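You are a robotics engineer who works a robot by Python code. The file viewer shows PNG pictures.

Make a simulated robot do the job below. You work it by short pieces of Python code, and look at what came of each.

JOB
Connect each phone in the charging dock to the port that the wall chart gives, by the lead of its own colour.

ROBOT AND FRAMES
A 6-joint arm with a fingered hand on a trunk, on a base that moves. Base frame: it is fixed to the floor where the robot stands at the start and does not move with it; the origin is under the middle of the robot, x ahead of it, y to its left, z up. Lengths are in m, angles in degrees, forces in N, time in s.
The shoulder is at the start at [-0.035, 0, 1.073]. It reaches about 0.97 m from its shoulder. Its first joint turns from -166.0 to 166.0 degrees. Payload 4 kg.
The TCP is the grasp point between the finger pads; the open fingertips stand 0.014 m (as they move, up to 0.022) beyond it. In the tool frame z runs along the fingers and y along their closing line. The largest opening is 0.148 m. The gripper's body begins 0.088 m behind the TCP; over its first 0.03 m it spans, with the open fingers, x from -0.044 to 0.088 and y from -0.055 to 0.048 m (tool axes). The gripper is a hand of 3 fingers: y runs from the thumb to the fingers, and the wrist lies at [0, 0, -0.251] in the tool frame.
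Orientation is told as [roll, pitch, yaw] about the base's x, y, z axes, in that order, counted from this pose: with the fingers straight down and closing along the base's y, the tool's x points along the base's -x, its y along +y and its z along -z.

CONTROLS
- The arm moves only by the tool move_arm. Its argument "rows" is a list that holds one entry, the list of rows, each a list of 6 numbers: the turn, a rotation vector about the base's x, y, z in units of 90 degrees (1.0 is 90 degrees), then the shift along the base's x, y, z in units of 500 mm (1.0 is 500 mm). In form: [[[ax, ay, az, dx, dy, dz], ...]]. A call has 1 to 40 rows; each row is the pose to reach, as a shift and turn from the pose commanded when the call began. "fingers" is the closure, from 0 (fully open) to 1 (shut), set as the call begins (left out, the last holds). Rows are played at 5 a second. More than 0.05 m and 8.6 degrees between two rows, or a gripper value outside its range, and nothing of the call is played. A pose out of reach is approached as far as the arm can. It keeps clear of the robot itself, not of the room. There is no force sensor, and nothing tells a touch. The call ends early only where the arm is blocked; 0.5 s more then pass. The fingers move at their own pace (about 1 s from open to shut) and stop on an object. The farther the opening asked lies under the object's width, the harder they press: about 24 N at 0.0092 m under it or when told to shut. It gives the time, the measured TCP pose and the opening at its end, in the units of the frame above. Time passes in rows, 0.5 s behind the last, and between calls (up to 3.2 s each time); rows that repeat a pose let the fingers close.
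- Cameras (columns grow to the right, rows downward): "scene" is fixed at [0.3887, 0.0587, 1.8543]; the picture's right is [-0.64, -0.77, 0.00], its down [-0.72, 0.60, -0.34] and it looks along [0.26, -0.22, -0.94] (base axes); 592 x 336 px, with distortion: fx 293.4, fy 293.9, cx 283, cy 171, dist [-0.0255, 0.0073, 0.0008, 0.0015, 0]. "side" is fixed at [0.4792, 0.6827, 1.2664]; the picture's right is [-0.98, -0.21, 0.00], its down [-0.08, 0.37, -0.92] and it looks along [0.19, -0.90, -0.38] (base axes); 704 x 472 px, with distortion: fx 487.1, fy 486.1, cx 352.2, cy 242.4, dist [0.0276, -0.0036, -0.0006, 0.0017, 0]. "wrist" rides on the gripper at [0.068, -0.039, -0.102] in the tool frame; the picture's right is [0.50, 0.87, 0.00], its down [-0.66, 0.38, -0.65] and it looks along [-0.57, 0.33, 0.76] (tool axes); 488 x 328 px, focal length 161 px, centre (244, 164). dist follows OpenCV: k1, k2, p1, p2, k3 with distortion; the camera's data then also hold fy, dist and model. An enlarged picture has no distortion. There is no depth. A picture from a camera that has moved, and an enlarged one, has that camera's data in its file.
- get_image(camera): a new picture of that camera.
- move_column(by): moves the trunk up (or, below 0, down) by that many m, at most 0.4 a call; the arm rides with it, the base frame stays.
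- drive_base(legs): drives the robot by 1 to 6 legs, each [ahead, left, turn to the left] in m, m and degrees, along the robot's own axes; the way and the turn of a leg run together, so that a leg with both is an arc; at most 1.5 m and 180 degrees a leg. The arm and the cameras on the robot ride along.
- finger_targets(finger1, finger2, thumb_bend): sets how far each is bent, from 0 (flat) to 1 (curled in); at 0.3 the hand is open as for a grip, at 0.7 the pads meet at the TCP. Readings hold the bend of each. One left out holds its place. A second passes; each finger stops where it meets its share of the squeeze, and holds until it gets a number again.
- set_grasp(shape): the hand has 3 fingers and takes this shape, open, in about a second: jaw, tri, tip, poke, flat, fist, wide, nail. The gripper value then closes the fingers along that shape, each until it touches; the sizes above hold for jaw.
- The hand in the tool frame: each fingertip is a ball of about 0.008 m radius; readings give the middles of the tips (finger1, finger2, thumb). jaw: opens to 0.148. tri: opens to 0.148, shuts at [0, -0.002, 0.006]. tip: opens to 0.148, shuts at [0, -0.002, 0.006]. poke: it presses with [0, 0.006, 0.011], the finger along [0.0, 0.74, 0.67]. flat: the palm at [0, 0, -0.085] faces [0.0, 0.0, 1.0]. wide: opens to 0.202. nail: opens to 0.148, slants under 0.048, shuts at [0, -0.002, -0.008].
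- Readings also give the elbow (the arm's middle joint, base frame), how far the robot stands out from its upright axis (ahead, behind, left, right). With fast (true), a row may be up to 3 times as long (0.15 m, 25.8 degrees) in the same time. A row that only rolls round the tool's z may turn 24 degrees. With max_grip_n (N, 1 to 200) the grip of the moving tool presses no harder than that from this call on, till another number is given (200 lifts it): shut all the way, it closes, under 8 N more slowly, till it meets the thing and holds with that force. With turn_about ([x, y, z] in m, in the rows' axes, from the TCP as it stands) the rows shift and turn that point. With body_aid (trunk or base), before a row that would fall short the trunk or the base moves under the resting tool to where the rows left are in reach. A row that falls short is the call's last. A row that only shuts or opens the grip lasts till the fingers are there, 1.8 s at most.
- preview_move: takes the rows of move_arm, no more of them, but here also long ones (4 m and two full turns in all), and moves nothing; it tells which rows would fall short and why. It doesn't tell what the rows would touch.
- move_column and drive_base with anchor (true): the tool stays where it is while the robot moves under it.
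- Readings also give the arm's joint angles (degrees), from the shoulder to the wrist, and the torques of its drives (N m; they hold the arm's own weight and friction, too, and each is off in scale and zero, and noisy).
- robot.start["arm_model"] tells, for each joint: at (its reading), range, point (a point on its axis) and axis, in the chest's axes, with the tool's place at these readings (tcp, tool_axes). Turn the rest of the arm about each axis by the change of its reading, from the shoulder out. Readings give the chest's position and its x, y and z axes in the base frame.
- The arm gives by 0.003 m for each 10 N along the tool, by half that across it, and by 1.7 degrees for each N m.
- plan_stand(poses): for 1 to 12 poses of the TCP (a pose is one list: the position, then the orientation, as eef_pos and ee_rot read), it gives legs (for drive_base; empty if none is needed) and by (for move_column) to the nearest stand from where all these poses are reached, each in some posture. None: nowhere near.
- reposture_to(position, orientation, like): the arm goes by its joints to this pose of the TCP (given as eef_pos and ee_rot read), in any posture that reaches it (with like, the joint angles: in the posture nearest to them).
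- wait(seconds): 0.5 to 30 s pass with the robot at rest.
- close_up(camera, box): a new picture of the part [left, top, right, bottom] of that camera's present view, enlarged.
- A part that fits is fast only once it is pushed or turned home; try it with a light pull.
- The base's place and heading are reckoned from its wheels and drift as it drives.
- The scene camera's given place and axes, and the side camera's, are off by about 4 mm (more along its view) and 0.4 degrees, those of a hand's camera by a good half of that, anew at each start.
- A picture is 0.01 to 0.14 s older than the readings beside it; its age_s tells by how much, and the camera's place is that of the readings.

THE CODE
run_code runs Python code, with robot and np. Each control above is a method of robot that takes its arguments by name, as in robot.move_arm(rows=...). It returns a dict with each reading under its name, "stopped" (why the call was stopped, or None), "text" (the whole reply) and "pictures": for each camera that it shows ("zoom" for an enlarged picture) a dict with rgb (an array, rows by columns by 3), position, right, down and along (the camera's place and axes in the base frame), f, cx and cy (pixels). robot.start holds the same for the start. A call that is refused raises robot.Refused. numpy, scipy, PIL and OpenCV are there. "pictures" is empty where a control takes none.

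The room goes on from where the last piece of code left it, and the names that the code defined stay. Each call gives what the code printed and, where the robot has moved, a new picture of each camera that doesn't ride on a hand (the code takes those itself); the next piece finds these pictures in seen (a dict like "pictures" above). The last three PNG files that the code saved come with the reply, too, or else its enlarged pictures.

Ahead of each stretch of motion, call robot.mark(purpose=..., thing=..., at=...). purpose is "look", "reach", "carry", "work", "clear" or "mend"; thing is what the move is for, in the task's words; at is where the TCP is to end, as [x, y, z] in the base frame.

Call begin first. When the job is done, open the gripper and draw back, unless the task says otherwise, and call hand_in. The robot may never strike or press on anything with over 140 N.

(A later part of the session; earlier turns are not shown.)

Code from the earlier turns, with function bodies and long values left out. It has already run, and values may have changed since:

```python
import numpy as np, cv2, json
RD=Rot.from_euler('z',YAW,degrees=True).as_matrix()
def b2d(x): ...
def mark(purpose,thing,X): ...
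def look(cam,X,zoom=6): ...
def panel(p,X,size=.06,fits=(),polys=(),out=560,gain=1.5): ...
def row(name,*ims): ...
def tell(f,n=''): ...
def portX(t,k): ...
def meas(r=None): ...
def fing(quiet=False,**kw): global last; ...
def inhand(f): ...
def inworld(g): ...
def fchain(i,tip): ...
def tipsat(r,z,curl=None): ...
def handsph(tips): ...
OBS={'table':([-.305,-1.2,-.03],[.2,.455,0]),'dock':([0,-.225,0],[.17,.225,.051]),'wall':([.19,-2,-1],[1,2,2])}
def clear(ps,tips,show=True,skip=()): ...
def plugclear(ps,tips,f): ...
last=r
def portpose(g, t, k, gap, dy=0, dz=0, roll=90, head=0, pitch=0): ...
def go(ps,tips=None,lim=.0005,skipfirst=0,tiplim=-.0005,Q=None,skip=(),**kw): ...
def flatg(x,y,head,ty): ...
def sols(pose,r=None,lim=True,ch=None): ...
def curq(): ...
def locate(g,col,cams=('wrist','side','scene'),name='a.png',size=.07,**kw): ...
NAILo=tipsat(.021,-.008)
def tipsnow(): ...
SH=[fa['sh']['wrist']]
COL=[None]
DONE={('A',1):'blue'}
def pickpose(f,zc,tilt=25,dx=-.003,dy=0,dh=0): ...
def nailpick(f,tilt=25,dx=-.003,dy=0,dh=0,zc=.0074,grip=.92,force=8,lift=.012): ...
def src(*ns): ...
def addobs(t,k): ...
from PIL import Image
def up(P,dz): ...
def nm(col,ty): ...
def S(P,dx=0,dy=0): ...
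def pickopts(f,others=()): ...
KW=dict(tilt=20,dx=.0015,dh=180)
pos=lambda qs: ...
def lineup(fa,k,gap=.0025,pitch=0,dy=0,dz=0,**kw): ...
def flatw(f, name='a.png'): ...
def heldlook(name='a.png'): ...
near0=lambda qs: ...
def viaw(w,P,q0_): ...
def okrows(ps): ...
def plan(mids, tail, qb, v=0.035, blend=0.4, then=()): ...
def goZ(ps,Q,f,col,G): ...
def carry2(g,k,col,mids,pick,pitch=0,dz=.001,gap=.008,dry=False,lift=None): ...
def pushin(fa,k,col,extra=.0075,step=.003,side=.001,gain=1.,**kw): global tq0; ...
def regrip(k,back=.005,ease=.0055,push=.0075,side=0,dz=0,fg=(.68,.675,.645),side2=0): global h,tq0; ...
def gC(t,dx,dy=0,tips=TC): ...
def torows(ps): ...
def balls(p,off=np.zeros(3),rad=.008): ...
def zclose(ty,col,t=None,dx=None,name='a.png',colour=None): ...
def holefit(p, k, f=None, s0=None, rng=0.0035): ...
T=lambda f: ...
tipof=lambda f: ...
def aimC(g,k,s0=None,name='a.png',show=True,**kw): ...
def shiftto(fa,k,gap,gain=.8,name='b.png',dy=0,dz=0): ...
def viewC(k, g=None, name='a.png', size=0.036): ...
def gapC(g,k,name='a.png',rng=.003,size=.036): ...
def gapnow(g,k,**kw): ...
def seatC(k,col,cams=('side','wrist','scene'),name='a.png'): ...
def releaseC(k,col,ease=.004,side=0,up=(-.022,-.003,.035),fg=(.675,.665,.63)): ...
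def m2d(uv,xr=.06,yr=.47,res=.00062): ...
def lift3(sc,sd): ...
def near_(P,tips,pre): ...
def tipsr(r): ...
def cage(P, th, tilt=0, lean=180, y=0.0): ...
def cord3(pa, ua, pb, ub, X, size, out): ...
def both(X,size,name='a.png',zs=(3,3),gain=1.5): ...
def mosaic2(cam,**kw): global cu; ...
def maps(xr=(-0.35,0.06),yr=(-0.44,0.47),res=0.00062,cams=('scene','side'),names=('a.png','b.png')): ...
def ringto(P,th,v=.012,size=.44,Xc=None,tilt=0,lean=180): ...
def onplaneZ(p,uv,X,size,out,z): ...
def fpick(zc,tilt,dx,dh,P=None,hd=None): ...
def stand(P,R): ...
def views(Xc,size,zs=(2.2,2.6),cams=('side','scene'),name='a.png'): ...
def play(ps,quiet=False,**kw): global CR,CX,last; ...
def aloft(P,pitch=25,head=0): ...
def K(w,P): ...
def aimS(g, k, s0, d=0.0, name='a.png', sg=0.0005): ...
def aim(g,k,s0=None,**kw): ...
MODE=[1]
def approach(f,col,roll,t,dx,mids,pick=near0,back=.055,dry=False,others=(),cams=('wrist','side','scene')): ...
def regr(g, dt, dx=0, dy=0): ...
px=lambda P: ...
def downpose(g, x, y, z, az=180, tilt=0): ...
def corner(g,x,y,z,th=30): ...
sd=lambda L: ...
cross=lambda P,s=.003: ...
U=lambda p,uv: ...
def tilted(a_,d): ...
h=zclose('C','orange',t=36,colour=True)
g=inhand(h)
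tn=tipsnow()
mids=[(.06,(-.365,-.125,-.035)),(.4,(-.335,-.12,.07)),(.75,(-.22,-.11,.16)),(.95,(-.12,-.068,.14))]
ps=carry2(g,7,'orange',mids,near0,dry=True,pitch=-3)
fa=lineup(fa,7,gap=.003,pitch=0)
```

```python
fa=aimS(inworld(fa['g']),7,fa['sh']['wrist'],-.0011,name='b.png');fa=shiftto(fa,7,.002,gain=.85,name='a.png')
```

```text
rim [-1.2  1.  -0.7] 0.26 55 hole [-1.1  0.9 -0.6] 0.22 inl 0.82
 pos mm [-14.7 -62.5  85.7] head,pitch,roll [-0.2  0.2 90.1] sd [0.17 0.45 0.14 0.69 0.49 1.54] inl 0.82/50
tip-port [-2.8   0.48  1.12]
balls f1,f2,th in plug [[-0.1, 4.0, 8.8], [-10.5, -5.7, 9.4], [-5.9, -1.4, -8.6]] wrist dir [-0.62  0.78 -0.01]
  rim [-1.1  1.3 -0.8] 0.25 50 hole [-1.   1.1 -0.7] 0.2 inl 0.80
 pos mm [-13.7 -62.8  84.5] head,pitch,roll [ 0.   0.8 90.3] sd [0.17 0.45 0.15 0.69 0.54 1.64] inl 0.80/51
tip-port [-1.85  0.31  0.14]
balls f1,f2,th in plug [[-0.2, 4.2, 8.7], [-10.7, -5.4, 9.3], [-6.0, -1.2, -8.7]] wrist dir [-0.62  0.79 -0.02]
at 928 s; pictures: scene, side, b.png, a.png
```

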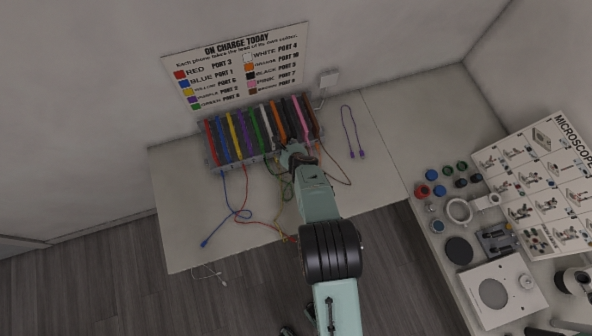

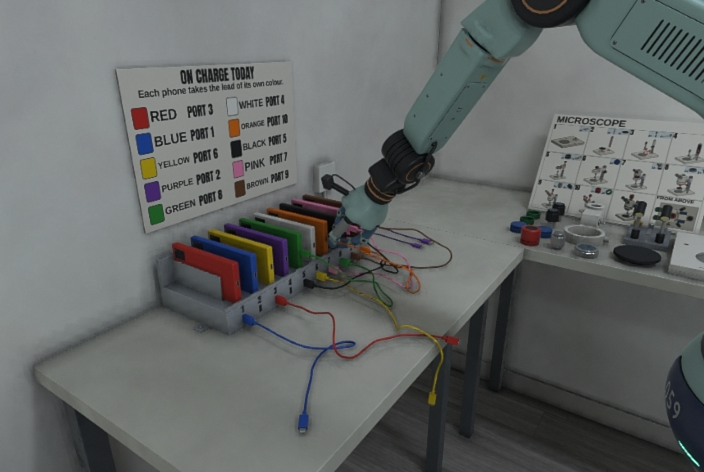

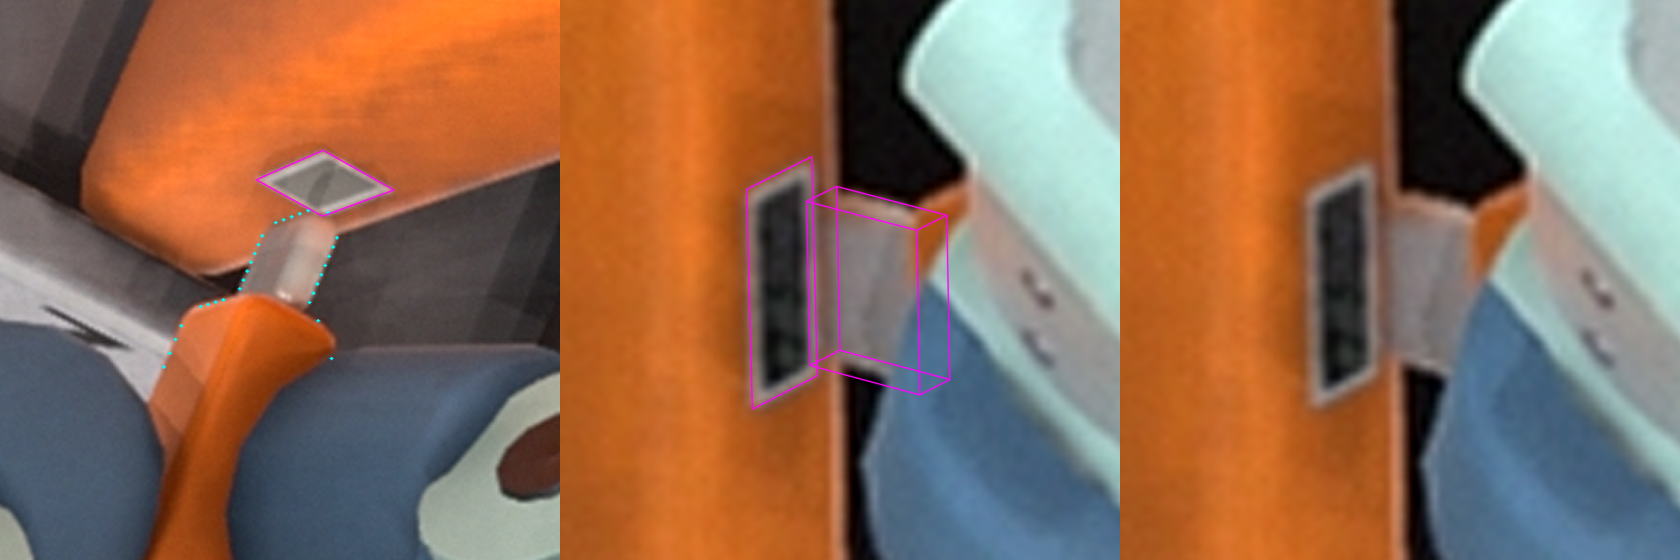

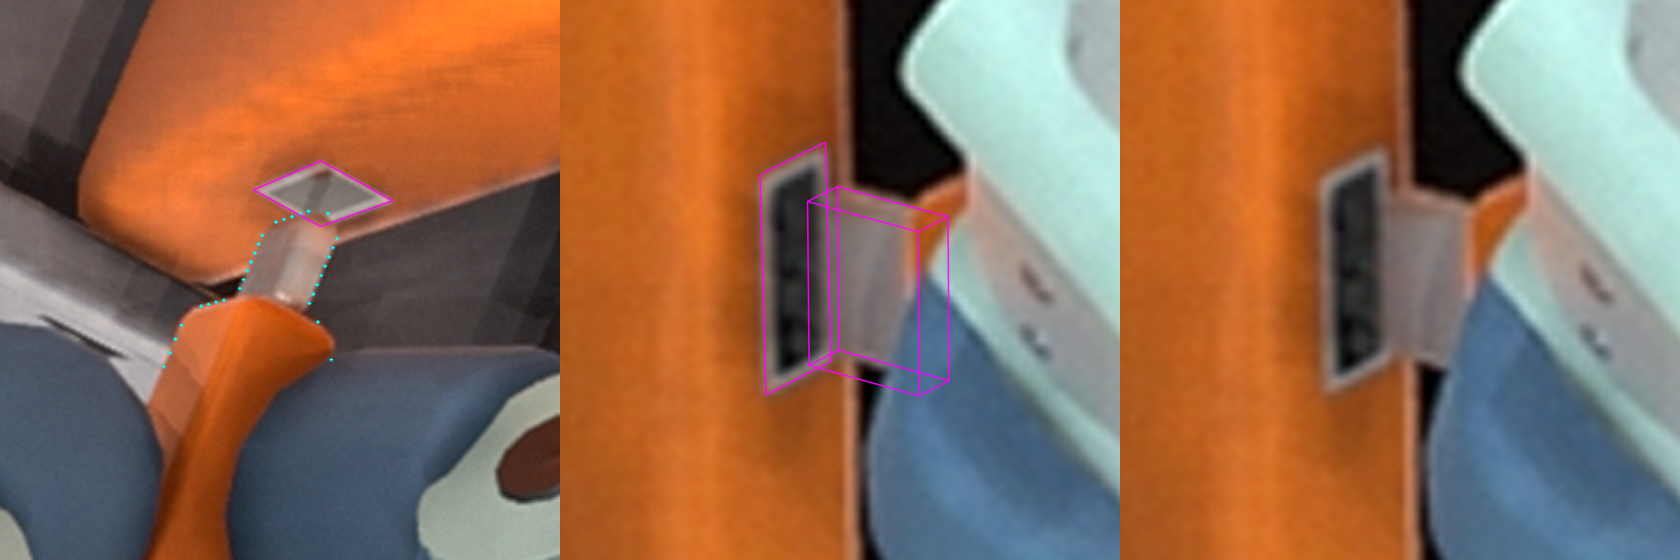

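```python
fa=dict(fa,X=fa['X']+np.array([0,0,.0004]));h=pushin(fa,7,'orange',extra=.0072,side=.004,gain=.75,step=.0025)
```

```text
t 930.0  D [ -6.7 -70.9  88.4] read-cmd [-5.3  2.6 -0.9] bend [0.7, 0.68, 0.7] tips [[7.6, 6.1, 5.4], [-7.9, 6.4, 6.6], [0.6, -11.5, 7.5]] F [-10.    4.6  -1. ]
  rim weak 0 4
tip-port [4.5 0.3 0.3] [ 7.3  0.3 90.5] shift [-6.2  1.3 -0.8] inl 0.36/50 rim 0.00/4 best [(4.5, 8, 2.43), (4.4, 10, 2.35), (4.0, 8, 2.29)]
balls f1,f2,th in plug [[2.3, 3.6, 11.1], [-9.1, -7.0, 10.2], [0.4, -2.8, -6.7]] wrist dir [-0.62  0.78 -0.1 ]
balls f1,f2,th in plug [[2.3, 3.6, 11.1], [-9.1, -7.0, 10.2], [0.4, -2.8, -6.7]] wrist dir [-0.62  0.78 -0.1 ]
at 930 s; pictures: scene, side, a.png
```

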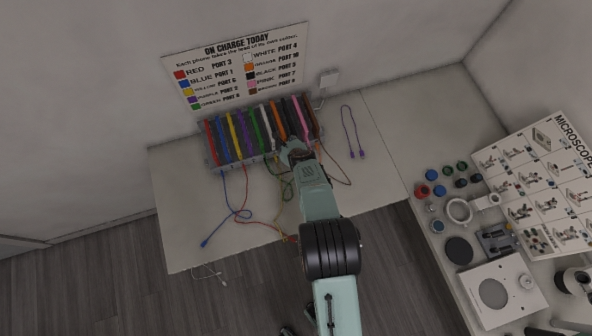

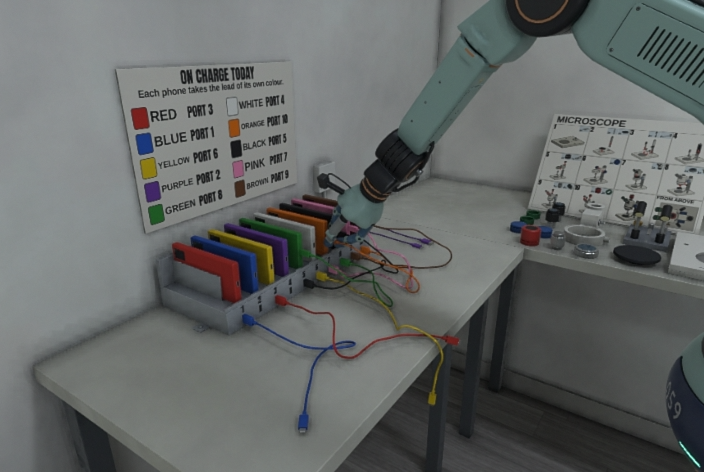

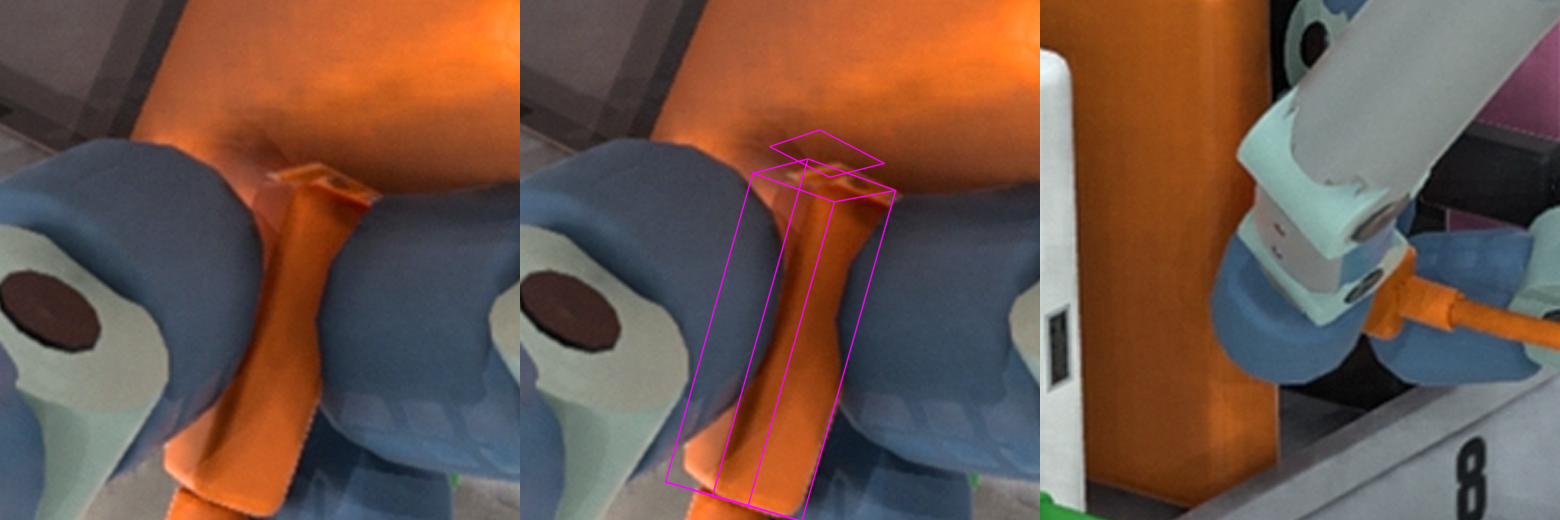

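```python
Image.open('a.png').save('b.png');X0,R0c=meas();SH[0]=RD@np.array([-.006,.002,-.0008]);play([(X0+RD@np.array([.001,.0006,0]),R0c),(X0+RD@np.array([.002,.001,0]),R0c)]);viewC(7)
```

```text
t 930.8  D [ -4.7 -69.9  88.4] read-cmd [-6.7  0.7  0. ] bend [0.7, 0.69, 0.69] tips [[6.2, 4.9, 6.2], [-8.5, 5.8, 5.6], [-0.1, -12.1, 6.2]] F [-10.6   2.8  -0.6]
at 931 s; pictures: scene, side, b.png, a.png
```

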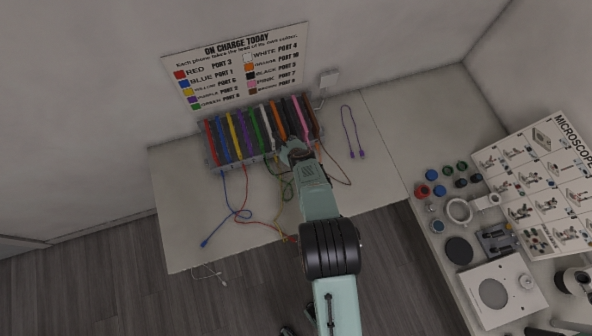

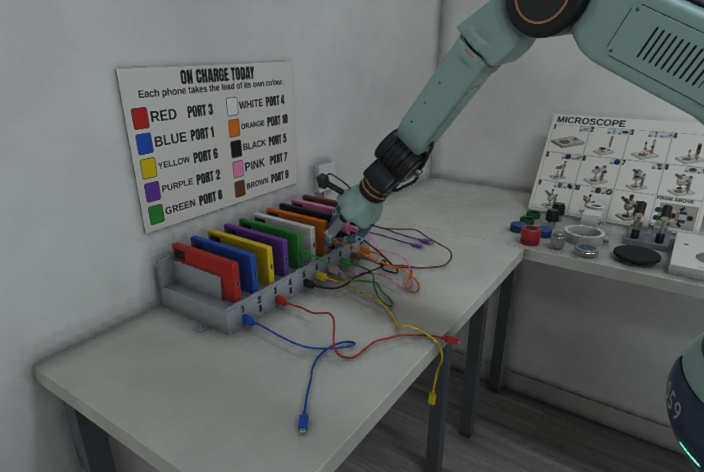

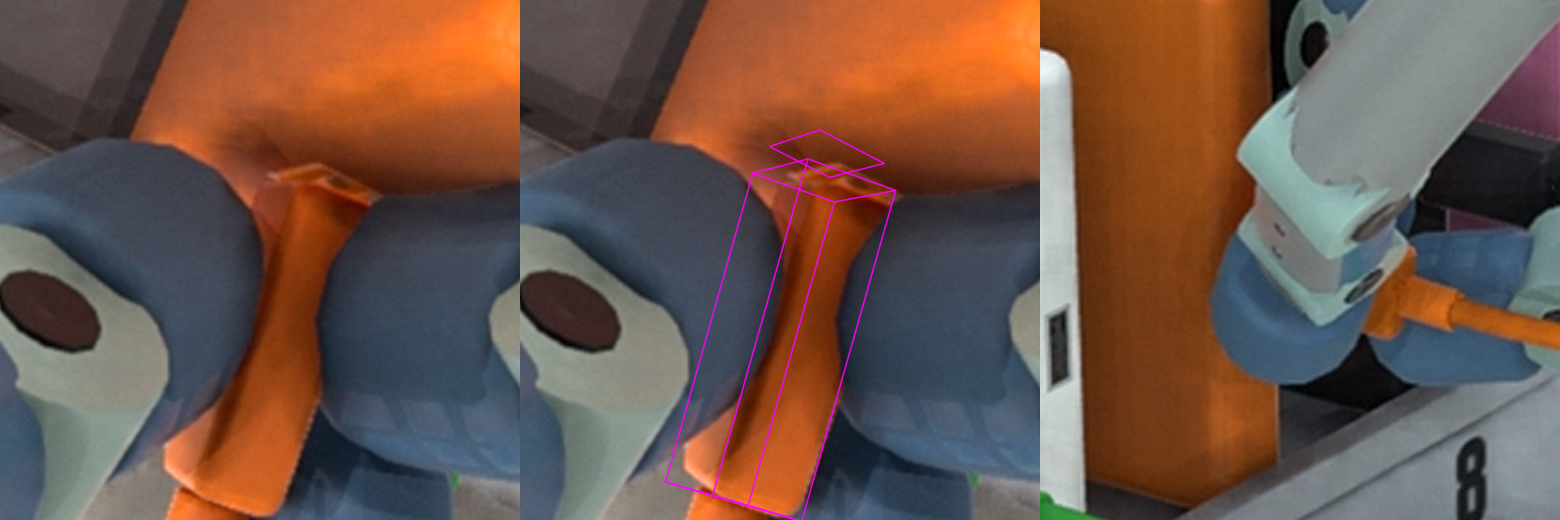

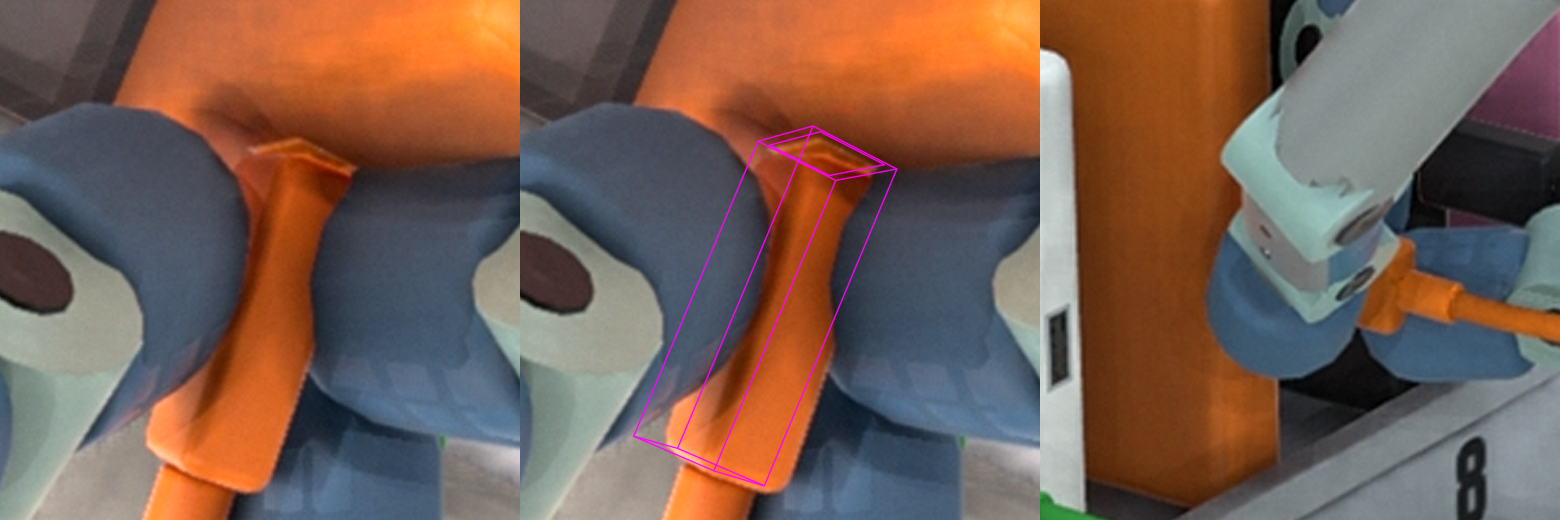

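```python
X0,R0c=meas();P=lambda x,y=0,z=0:(X0+RD@np.array([x,y,z]),R0c)
play([P(-.0055,.0012)],quiet=True);fing(finger1=.672,finger2=.672,thumb_bend=.645,quiet=True);play([P(-.009,.0012),P(-.0135,.002)],quiet=True)
Xv=portX('C',7)-RD[:,0]*.008;a=panel(look('wrist',Xv,4.6),Xv,.04,out=520,gain=2.1);tq0=last['joint torques']
fing(finger1=.70,finger2=.70,thumb_bend=.70);row('a.png',a,panel(look('wrist',Xv,4.6),Xv,.04,out=520,gain=2.1),panel(look('side',Xv,6),Xv,.07,out=520,gain=1.7))
```

```text
t 934.1  D [-18.2 -67.9  88.4] read-cmd [-0.6  0.9 -0.3] bend [0.67, 0.69, 0.7] tips [[8.5, 6.6, 8.1], [-8.5, 7.4, 6.5], [0.8, -9.4, 7.0]] F [-2.4  1.2  1.9]
at 934 s; pictures: scene, side, a.png
```

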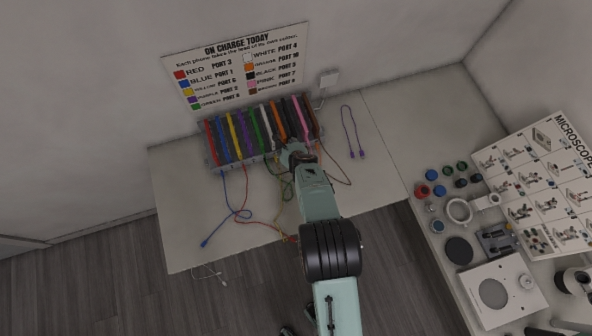

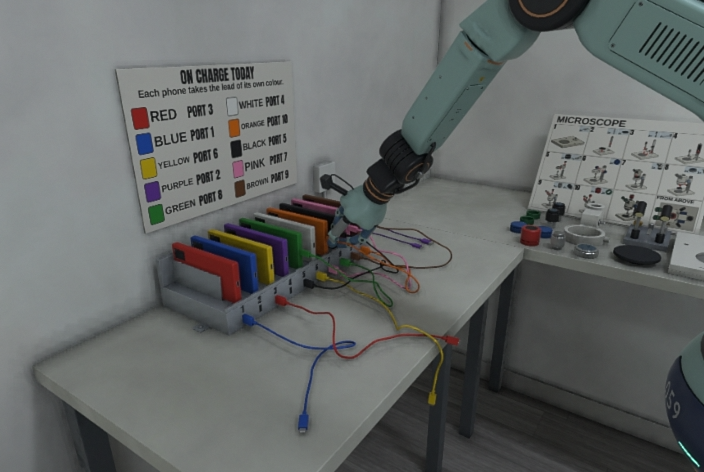

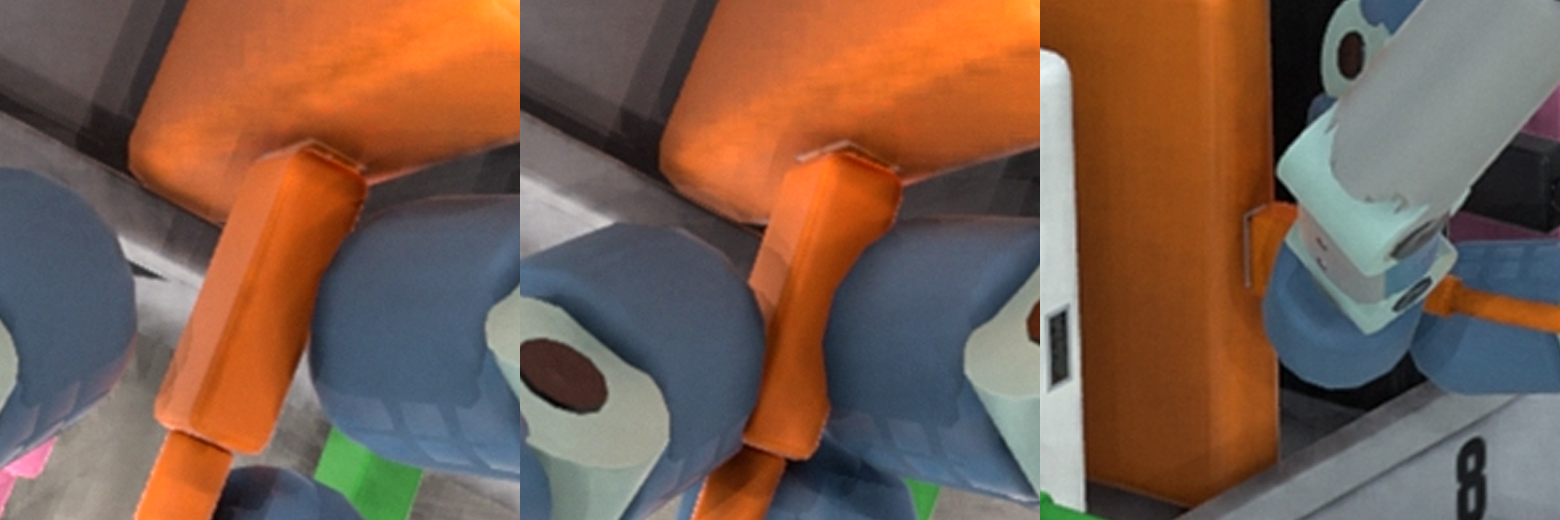

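```python
X0,R0c=meas();a=panel(look('wrist',Xv,4.6),Xv,.04,out=520,gain=2.1);play([P(.002,.001),P(.0045,.0007),P(.0065,.0002)])
row('a.png',a,panel(look('wrist',Xv,4.6),Xv,.04,out=520,gain=2.1),panel(look('side',Xv,6),Xv,.07,out=520,gain=1.7))
```

```text
t 935.3  D [-11.7 -67.7  88.4] read-cmd [-5.8  1.1 -0.5] bend [0.7, 0.68, 0.7] tips [[6.9, 4.9, 5.9], [-10.0, 4.1, 6.9], [-0.2, -12.3, 7.8]] F [-7.2 -0.1 -1.7]
at 935 s; pictures: scene, side, a.png
```

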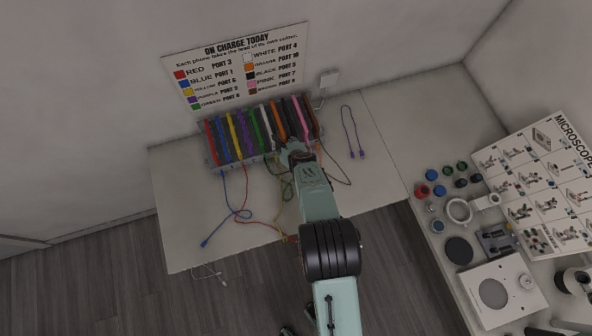

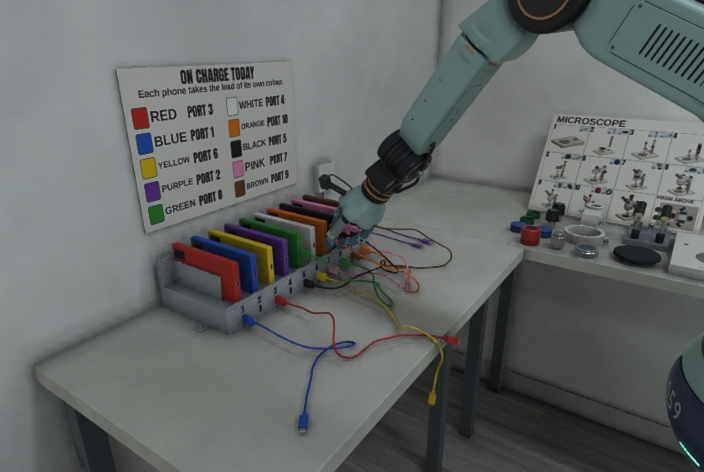

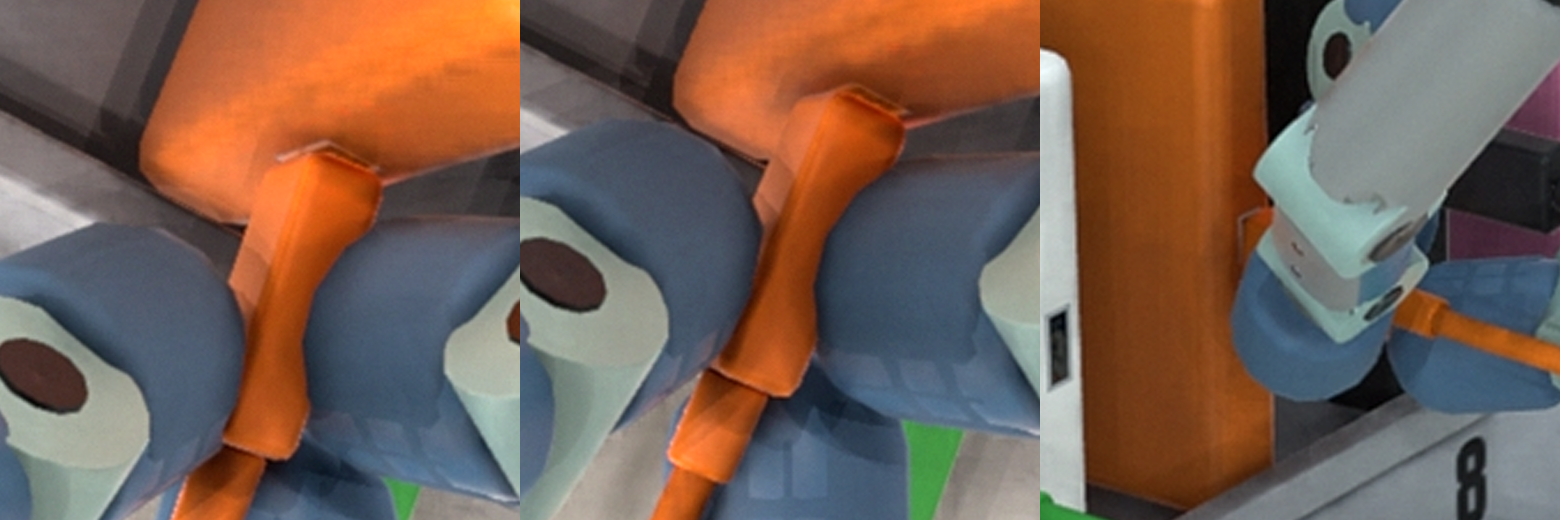

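```python
X0,R0c=meas();a=panel(look('wrist',Xv,4.6),Xv,.04,out=520,gain=2.1);play([P(.001,-.0004,.0008),P(.002,-.0008,.0014)])
row('a.png',a,panel(look('wrist',Xv,4.6),Xv,.04,out=520,gain=2.1),panel(look('side',Xv,6),Xv,.07,out=520,gain=1.7))
```

```text
t 936.2  D [ -9.7 -68.5  89.8] read-cmd [-4.9  0.4 -1.1] bend [0.68, 0.68, 0.69] tips [[6.9, 8.2, 7.0], [-7.4, 8.8, 6.3], [0.0, -9.0, 6.4]] F [-12.8   1.    0. ]
at 936 s; pictures: scene, side, a.png
```

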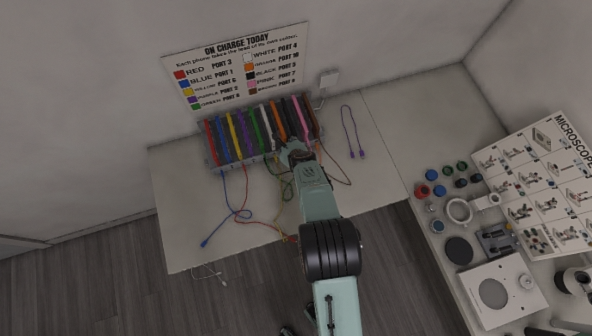

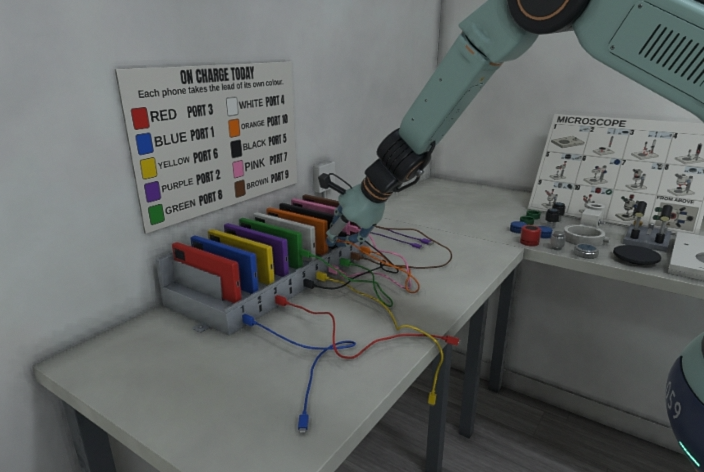

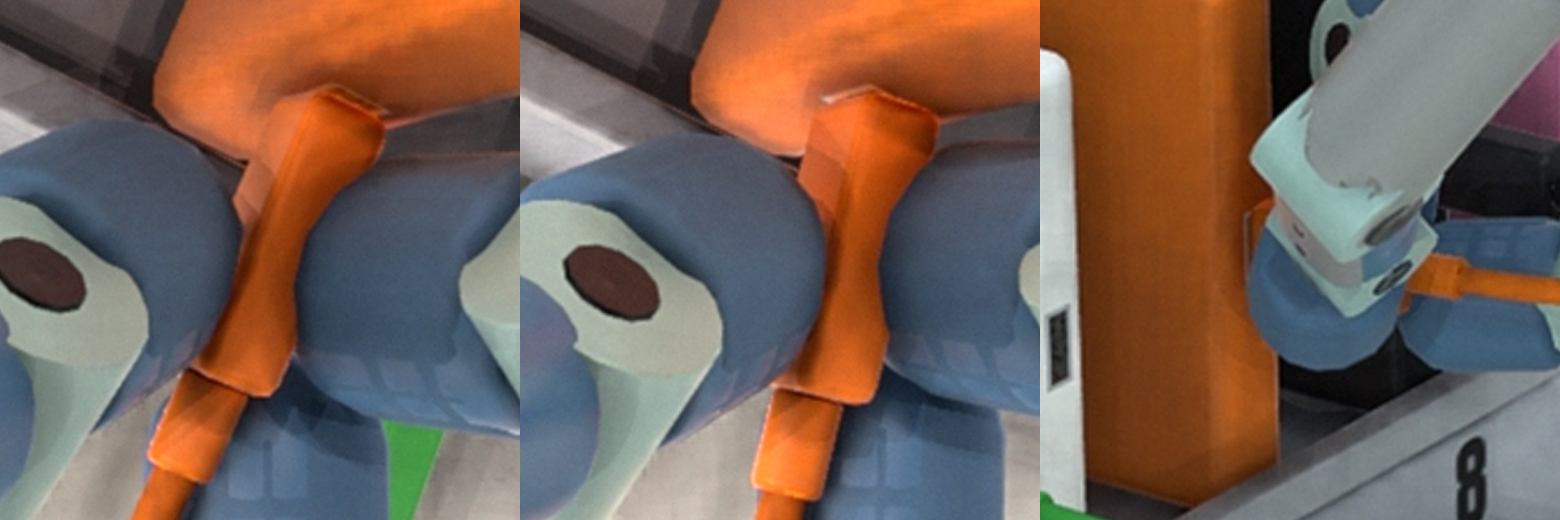

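```python
fs=releaseC(7,'orange',ease=.0055,side=.001)
```

```text
dock:24.4 nail2@0 | ph7:6.2 f1L1@0 | ph7:3.3 nail1@0 | plC8:19.7 f1L1@0 | plC8:17.8 f1L2@0 | coC8:5.8 f2L1@1 | coC8:6.6 f2L2@1
seat C 7 depth 6.4 of 6.4 [-1.5 -0.4] [-4.7 -1.  89.4] inl 0.54/69
at 940 s; pictures: scene, side, a.png
```

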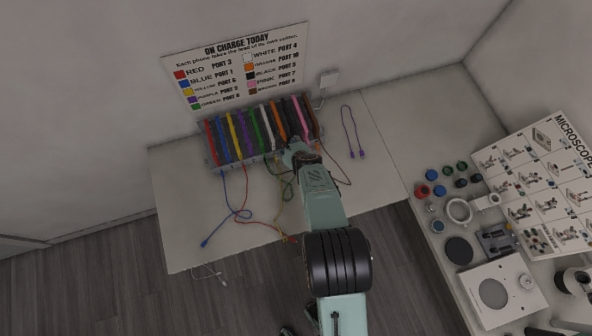

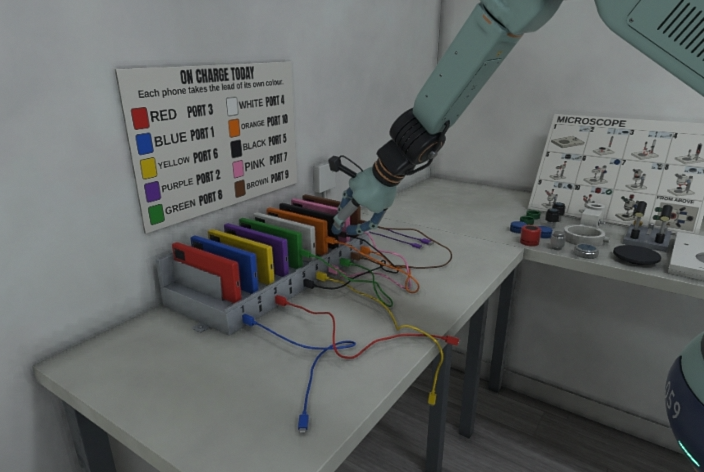

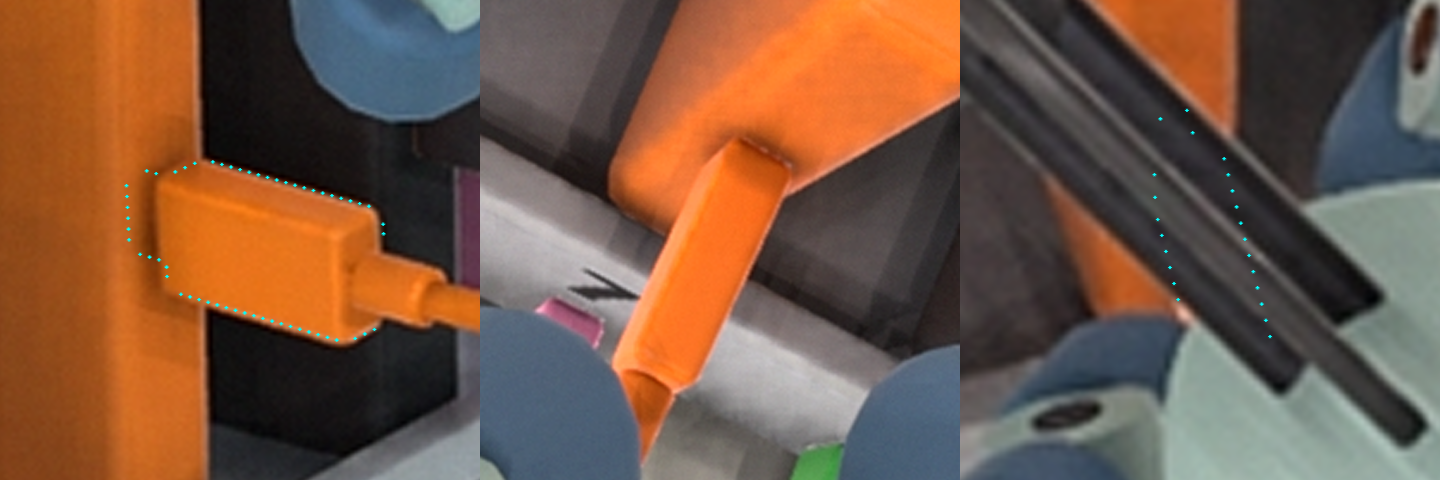

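```python
DONE[('C',7)]='orange';addobs('C',7)
fA=locate(flatg(-.090,-.348,175,'A'),'purple',('side','scene'),name='a.png');fC=locate(flatg(-.084,-.31,172,'C'),'purple',('side','scene'),name='b.png')
pickopts(fA,(fC,));print(OBS['tab2'],OBS['parts'],OBS['wall'])
Image.fromarray(mosaic2('scene',xr=(-.35,.2),yr=(-.55,-.05),res=.00062)).save('c.png')
```

```text
purple pos mm [ -89.8 -350.3    3.6] head,pitch,roll [171.4  -0.2  -1.5] sd [0.54 0.79 0.36 0.79 0.48 0.7 ] inl 0.73/124
   offsets [[0.3, 1.0, -0.4]] inl [0.68, 0.73]
purple pos mm [ -83.9 -312.9    2.9] head,pitch,roll [172.2  -0.5  -0.5] sd [0.62 0.77 0.38 1.02 0.58 0.85] inl 0.81/109
   offsets [[0.8, 1.0, -0.1]] inl [0.82, 0.81]
20 0 [] [[(-1.1, 'f2L2'), (-3.5, 'f2L2')]]
20 180 [[55, 75, 44, 20, 41, 24]] [[(-1.0, 'f3L2'), (-3.4, 'f3L2')]]
([-1.5, -1.2, -0.028], [-0.28, -0.44, 0]) ([-1.5, -1.2, 0], [-0.27, -0.455, 0.07]) ([0.19, -2, -1], [1, 2, 2])
at 940 s; pictures: a.png, b.png, c.png
```

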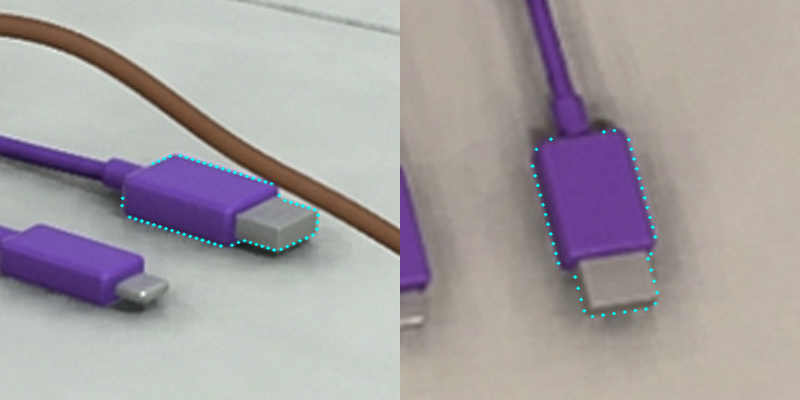

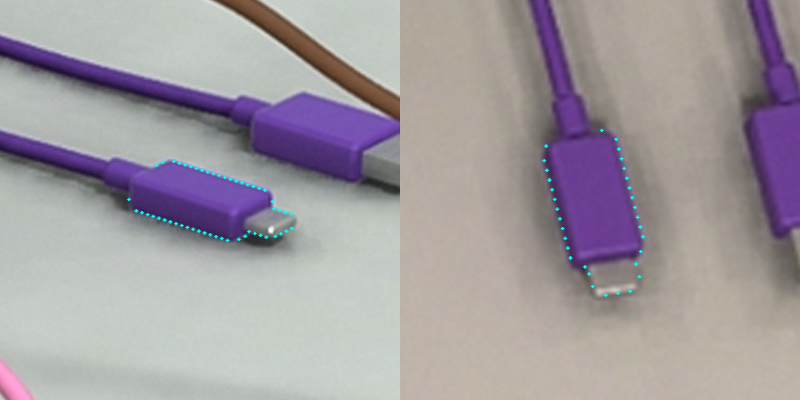

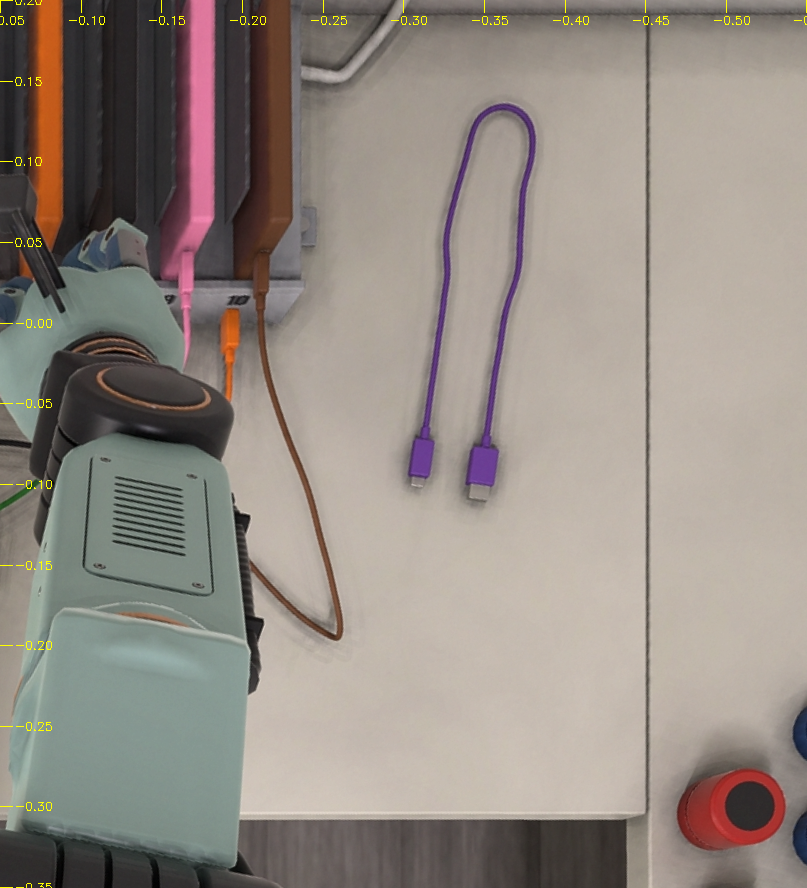

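```python
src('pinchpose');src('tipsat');print(NAILo)
for zc in (.0074,.009,.0105):
  for dy in (0,-.002,.002):
    P=pickpose(fA,zc,20,.0015,dy,180);c=clear([P],NAILo,show=False);print(zc,dy,round(plugclear([P],NAILo,fC)[0]*1e3,1),round(plugclear([P],NAILo,fA)[0]*1e3,1),round(c['tabletip'][0]*1e3,1))
P=pickpose(fA,.0105,20,.0015,0,180);C_,RAD,N=handsph(NAILo);W=b2d(P[0]+C_@P[1].T);print([(n,(w*1e3).round(1).tolist()) for n,w in zip(N,W) if n.startswith('nail')]);print([(np.array([b2d(P[0]+P[1]@j) for j in fchain(i,NAILo[i])])[1:]*1e3).round(1).tolist() for i in range(3)])
```

```text
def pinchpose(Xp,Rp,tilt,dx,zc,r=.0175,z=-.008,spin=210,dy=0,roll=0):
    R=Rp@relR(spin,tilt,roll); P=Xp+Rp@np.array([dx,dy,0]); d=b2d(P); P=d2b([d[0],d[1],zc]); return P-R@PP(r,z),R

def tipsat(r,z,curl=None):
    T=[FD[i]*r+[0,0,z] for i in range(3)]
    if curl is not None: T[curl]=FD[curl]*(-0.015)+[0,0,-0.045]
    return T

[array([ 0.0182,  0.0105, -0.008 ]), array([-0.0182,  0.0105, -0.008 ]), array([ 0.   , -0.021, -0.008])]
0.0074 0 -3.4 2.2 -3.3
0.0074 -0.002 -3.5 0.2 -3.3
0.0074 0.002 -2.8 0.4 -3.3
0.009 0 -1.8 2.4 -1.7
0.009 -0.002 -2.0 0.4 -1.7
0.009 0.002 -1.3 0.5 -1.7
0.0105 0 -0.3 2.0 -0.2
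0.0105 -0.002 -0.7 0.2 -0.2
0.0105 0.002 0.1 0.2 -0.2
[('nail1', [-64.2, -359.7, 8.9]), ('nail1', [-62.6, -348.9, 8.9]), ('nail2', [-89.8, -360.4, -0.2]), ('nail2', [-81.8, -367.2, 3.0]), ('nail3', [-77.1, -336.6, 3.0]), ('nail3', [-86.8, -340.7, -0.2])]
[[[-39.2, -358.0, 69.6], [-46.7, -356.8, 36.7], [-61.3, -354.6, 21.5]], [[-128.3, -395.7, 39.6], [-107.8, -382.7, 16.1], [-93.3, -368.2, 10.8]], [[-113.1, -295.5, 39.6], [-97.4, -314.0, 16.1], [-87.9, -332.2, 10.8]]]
at 940 s; pictures: none, as the robot has not moved
```

```python
f=fA;hv=pickpose(f,.024,**KW);qb=near0(sols(hv));print(curq().round(),qb.round())
ps,Q=plan([(.15,(-.085,-.095,.165)),(.75,(-.105,-.31,.14))],[up(hv,.03),hv],qb,v=.04)
mark('reach',nm('purple','A'),pickpose(f,.0095,**KW)[0]);go(ps,Q=Q,tips=tipsat(.025,0),fingers=.81,max_grip_n=200,skipfirst=1);print(last['shape'])
COL[0]='purple';f=flatw(f)
```

```text
[34. 44. 93. 91.  9. -8.] [55. 73. 45. 19. 42. 24.]
rows 13 variant 0 7.8 from [91.  9. -8.] to [19. 42. 24.] twist (29, 30) q3 98.0
table:15.1 f3L1@11 | table:3.7 nail3@11
t 942.6  D [ -78.1 -352.1   20.3] read-cmd [-2.2  1.1  1.2] bend [0.67, 0.68, 0.56] tips [[18.8, 11.1, -8.1], [-18.4, 11.4, -8.2], [0.2, -22.2, -7.6]] F [-0.4  0.5 -4.2]
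nail
 pos mm [ -88.7 -349.6    3.2] head,pitch,roll [171.5   0.4  -4.5] sd [0.08 0.19 0.27 1.55 0.84 0.56] inl 0.70/83
score 2.76 (1.05) moved [ 1.1  0.6 -0.5]
at 943 s; pictures: scene, side, a.png
```

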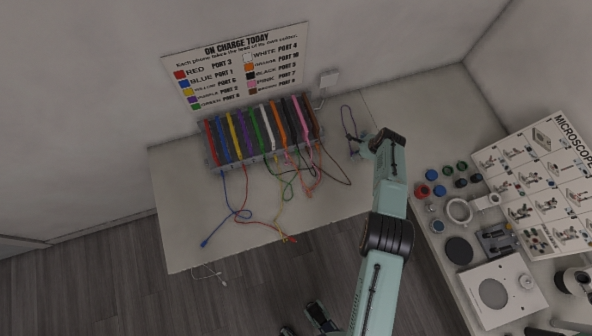

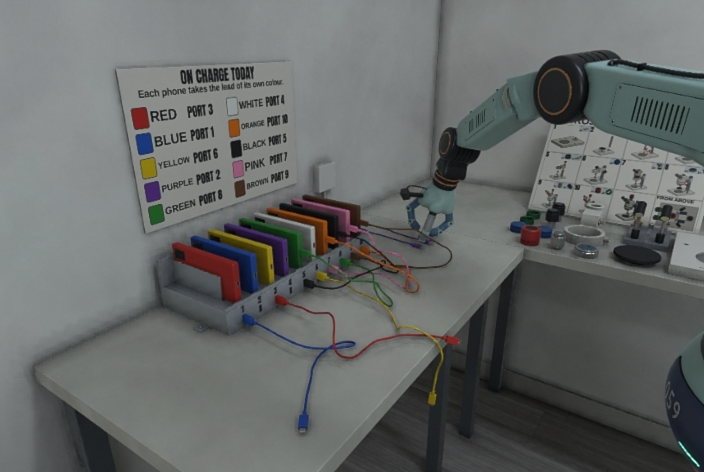

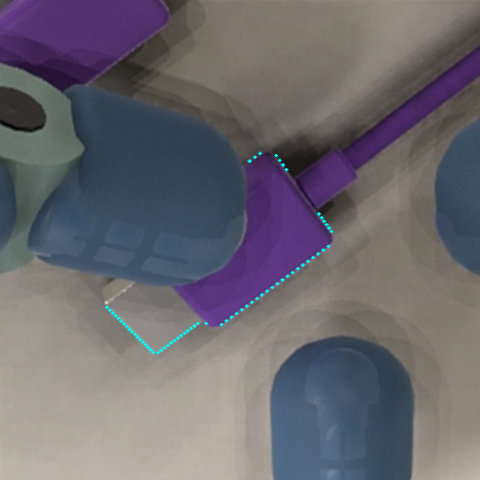

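```python
tell(f); print(b2d(meas()[0]).round(4), curq().round(1))
maps()
X=f['X'];row('b.png',panel(look('wrist',X,3),X,.12,out=560,gain=1.6),panel(look('side',X,6),X,.12,out=560,gain=1.5),panel(look('scene',X,6),X,.12,out=560,gain=1.5))
```

```text
pos mm [ -88.7 -349.6    3.2] head,pitch,roll [171.5   0.4  -4.5] sd [0.08 0.19 0.27 1.55 0.84 0.56] inl 0.70/83
[-0.0781 -0.3521  0.0203] [55.3 72.6 45.3 19.5 41.7 23.7]
at 943 s; pictures: a.png, b.png
```

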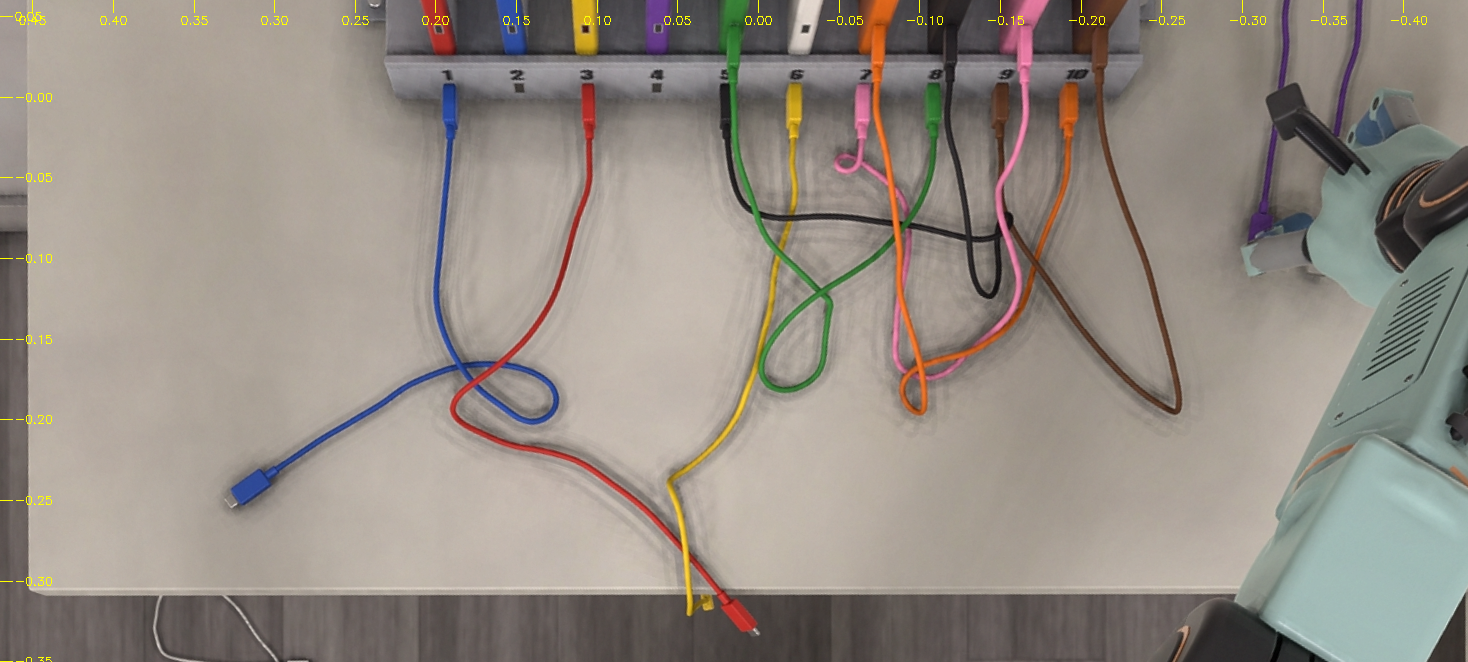

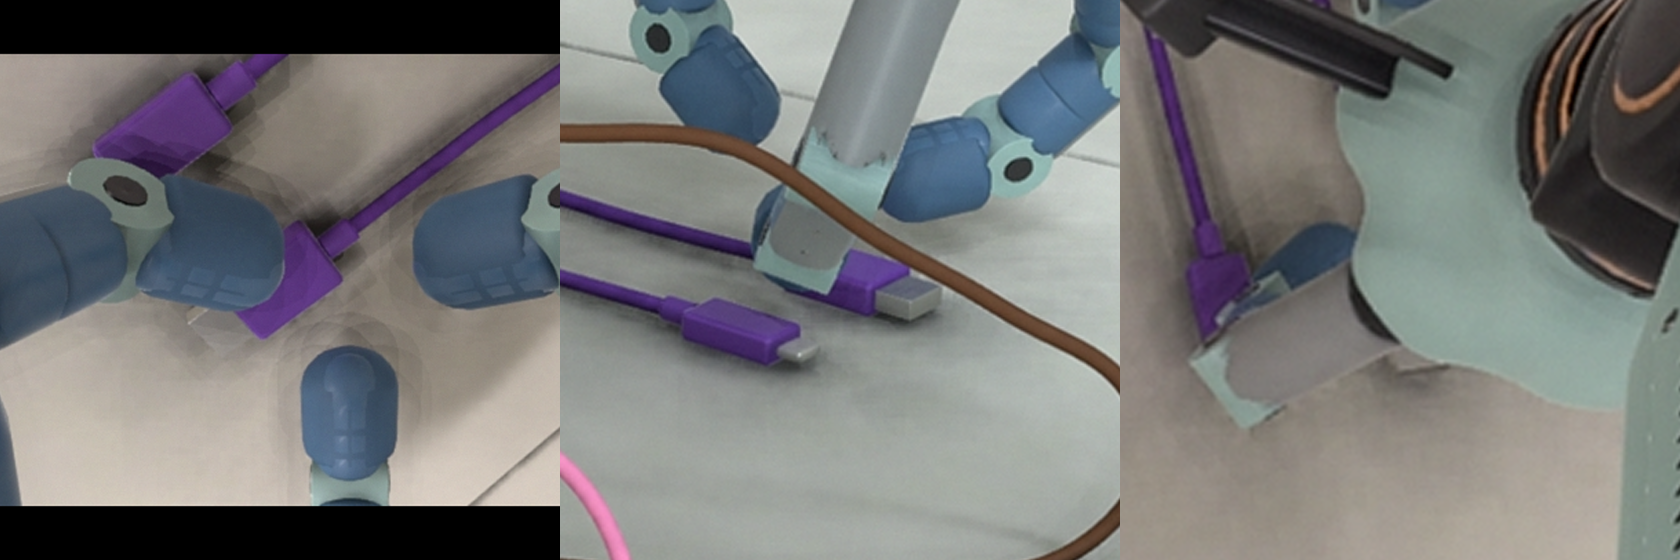

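```python
mark('reach',nm('purple','A'),pickpose(f,.0095,**KW)[0])
nailpick(f,zc=.0095,dy=.001,**KW)
heldlook()
```

```text
table:5.4 f3L1@3 | table:-0.9 nail3@3
t 945.6  D [ -77.2 -352.4    5.8] read-cmd [-0.3  0.9  2.7] bend [0.75, 0.72, 0.58] tips [[7.5, 5.2, -10.8], [-11.4, 8.0, -7.9], [0.0, -17.1, -7.6]] F [-1.1  1.7  0.2]
t 946.9  D [ -77.2 -352.4   17.8] read-cmd [-0.3 -0.   0.1] bend [0.73, 0.71, 0.58] tips [[10.3, 5.9, -10.2], [-14.2, 7.8, -6.7], [0.0, -17.1, -7.6]] F [-0.3  0.7 -4.2]
chord 0.0287
at 947 s; pictures: scene, side, a.png
```

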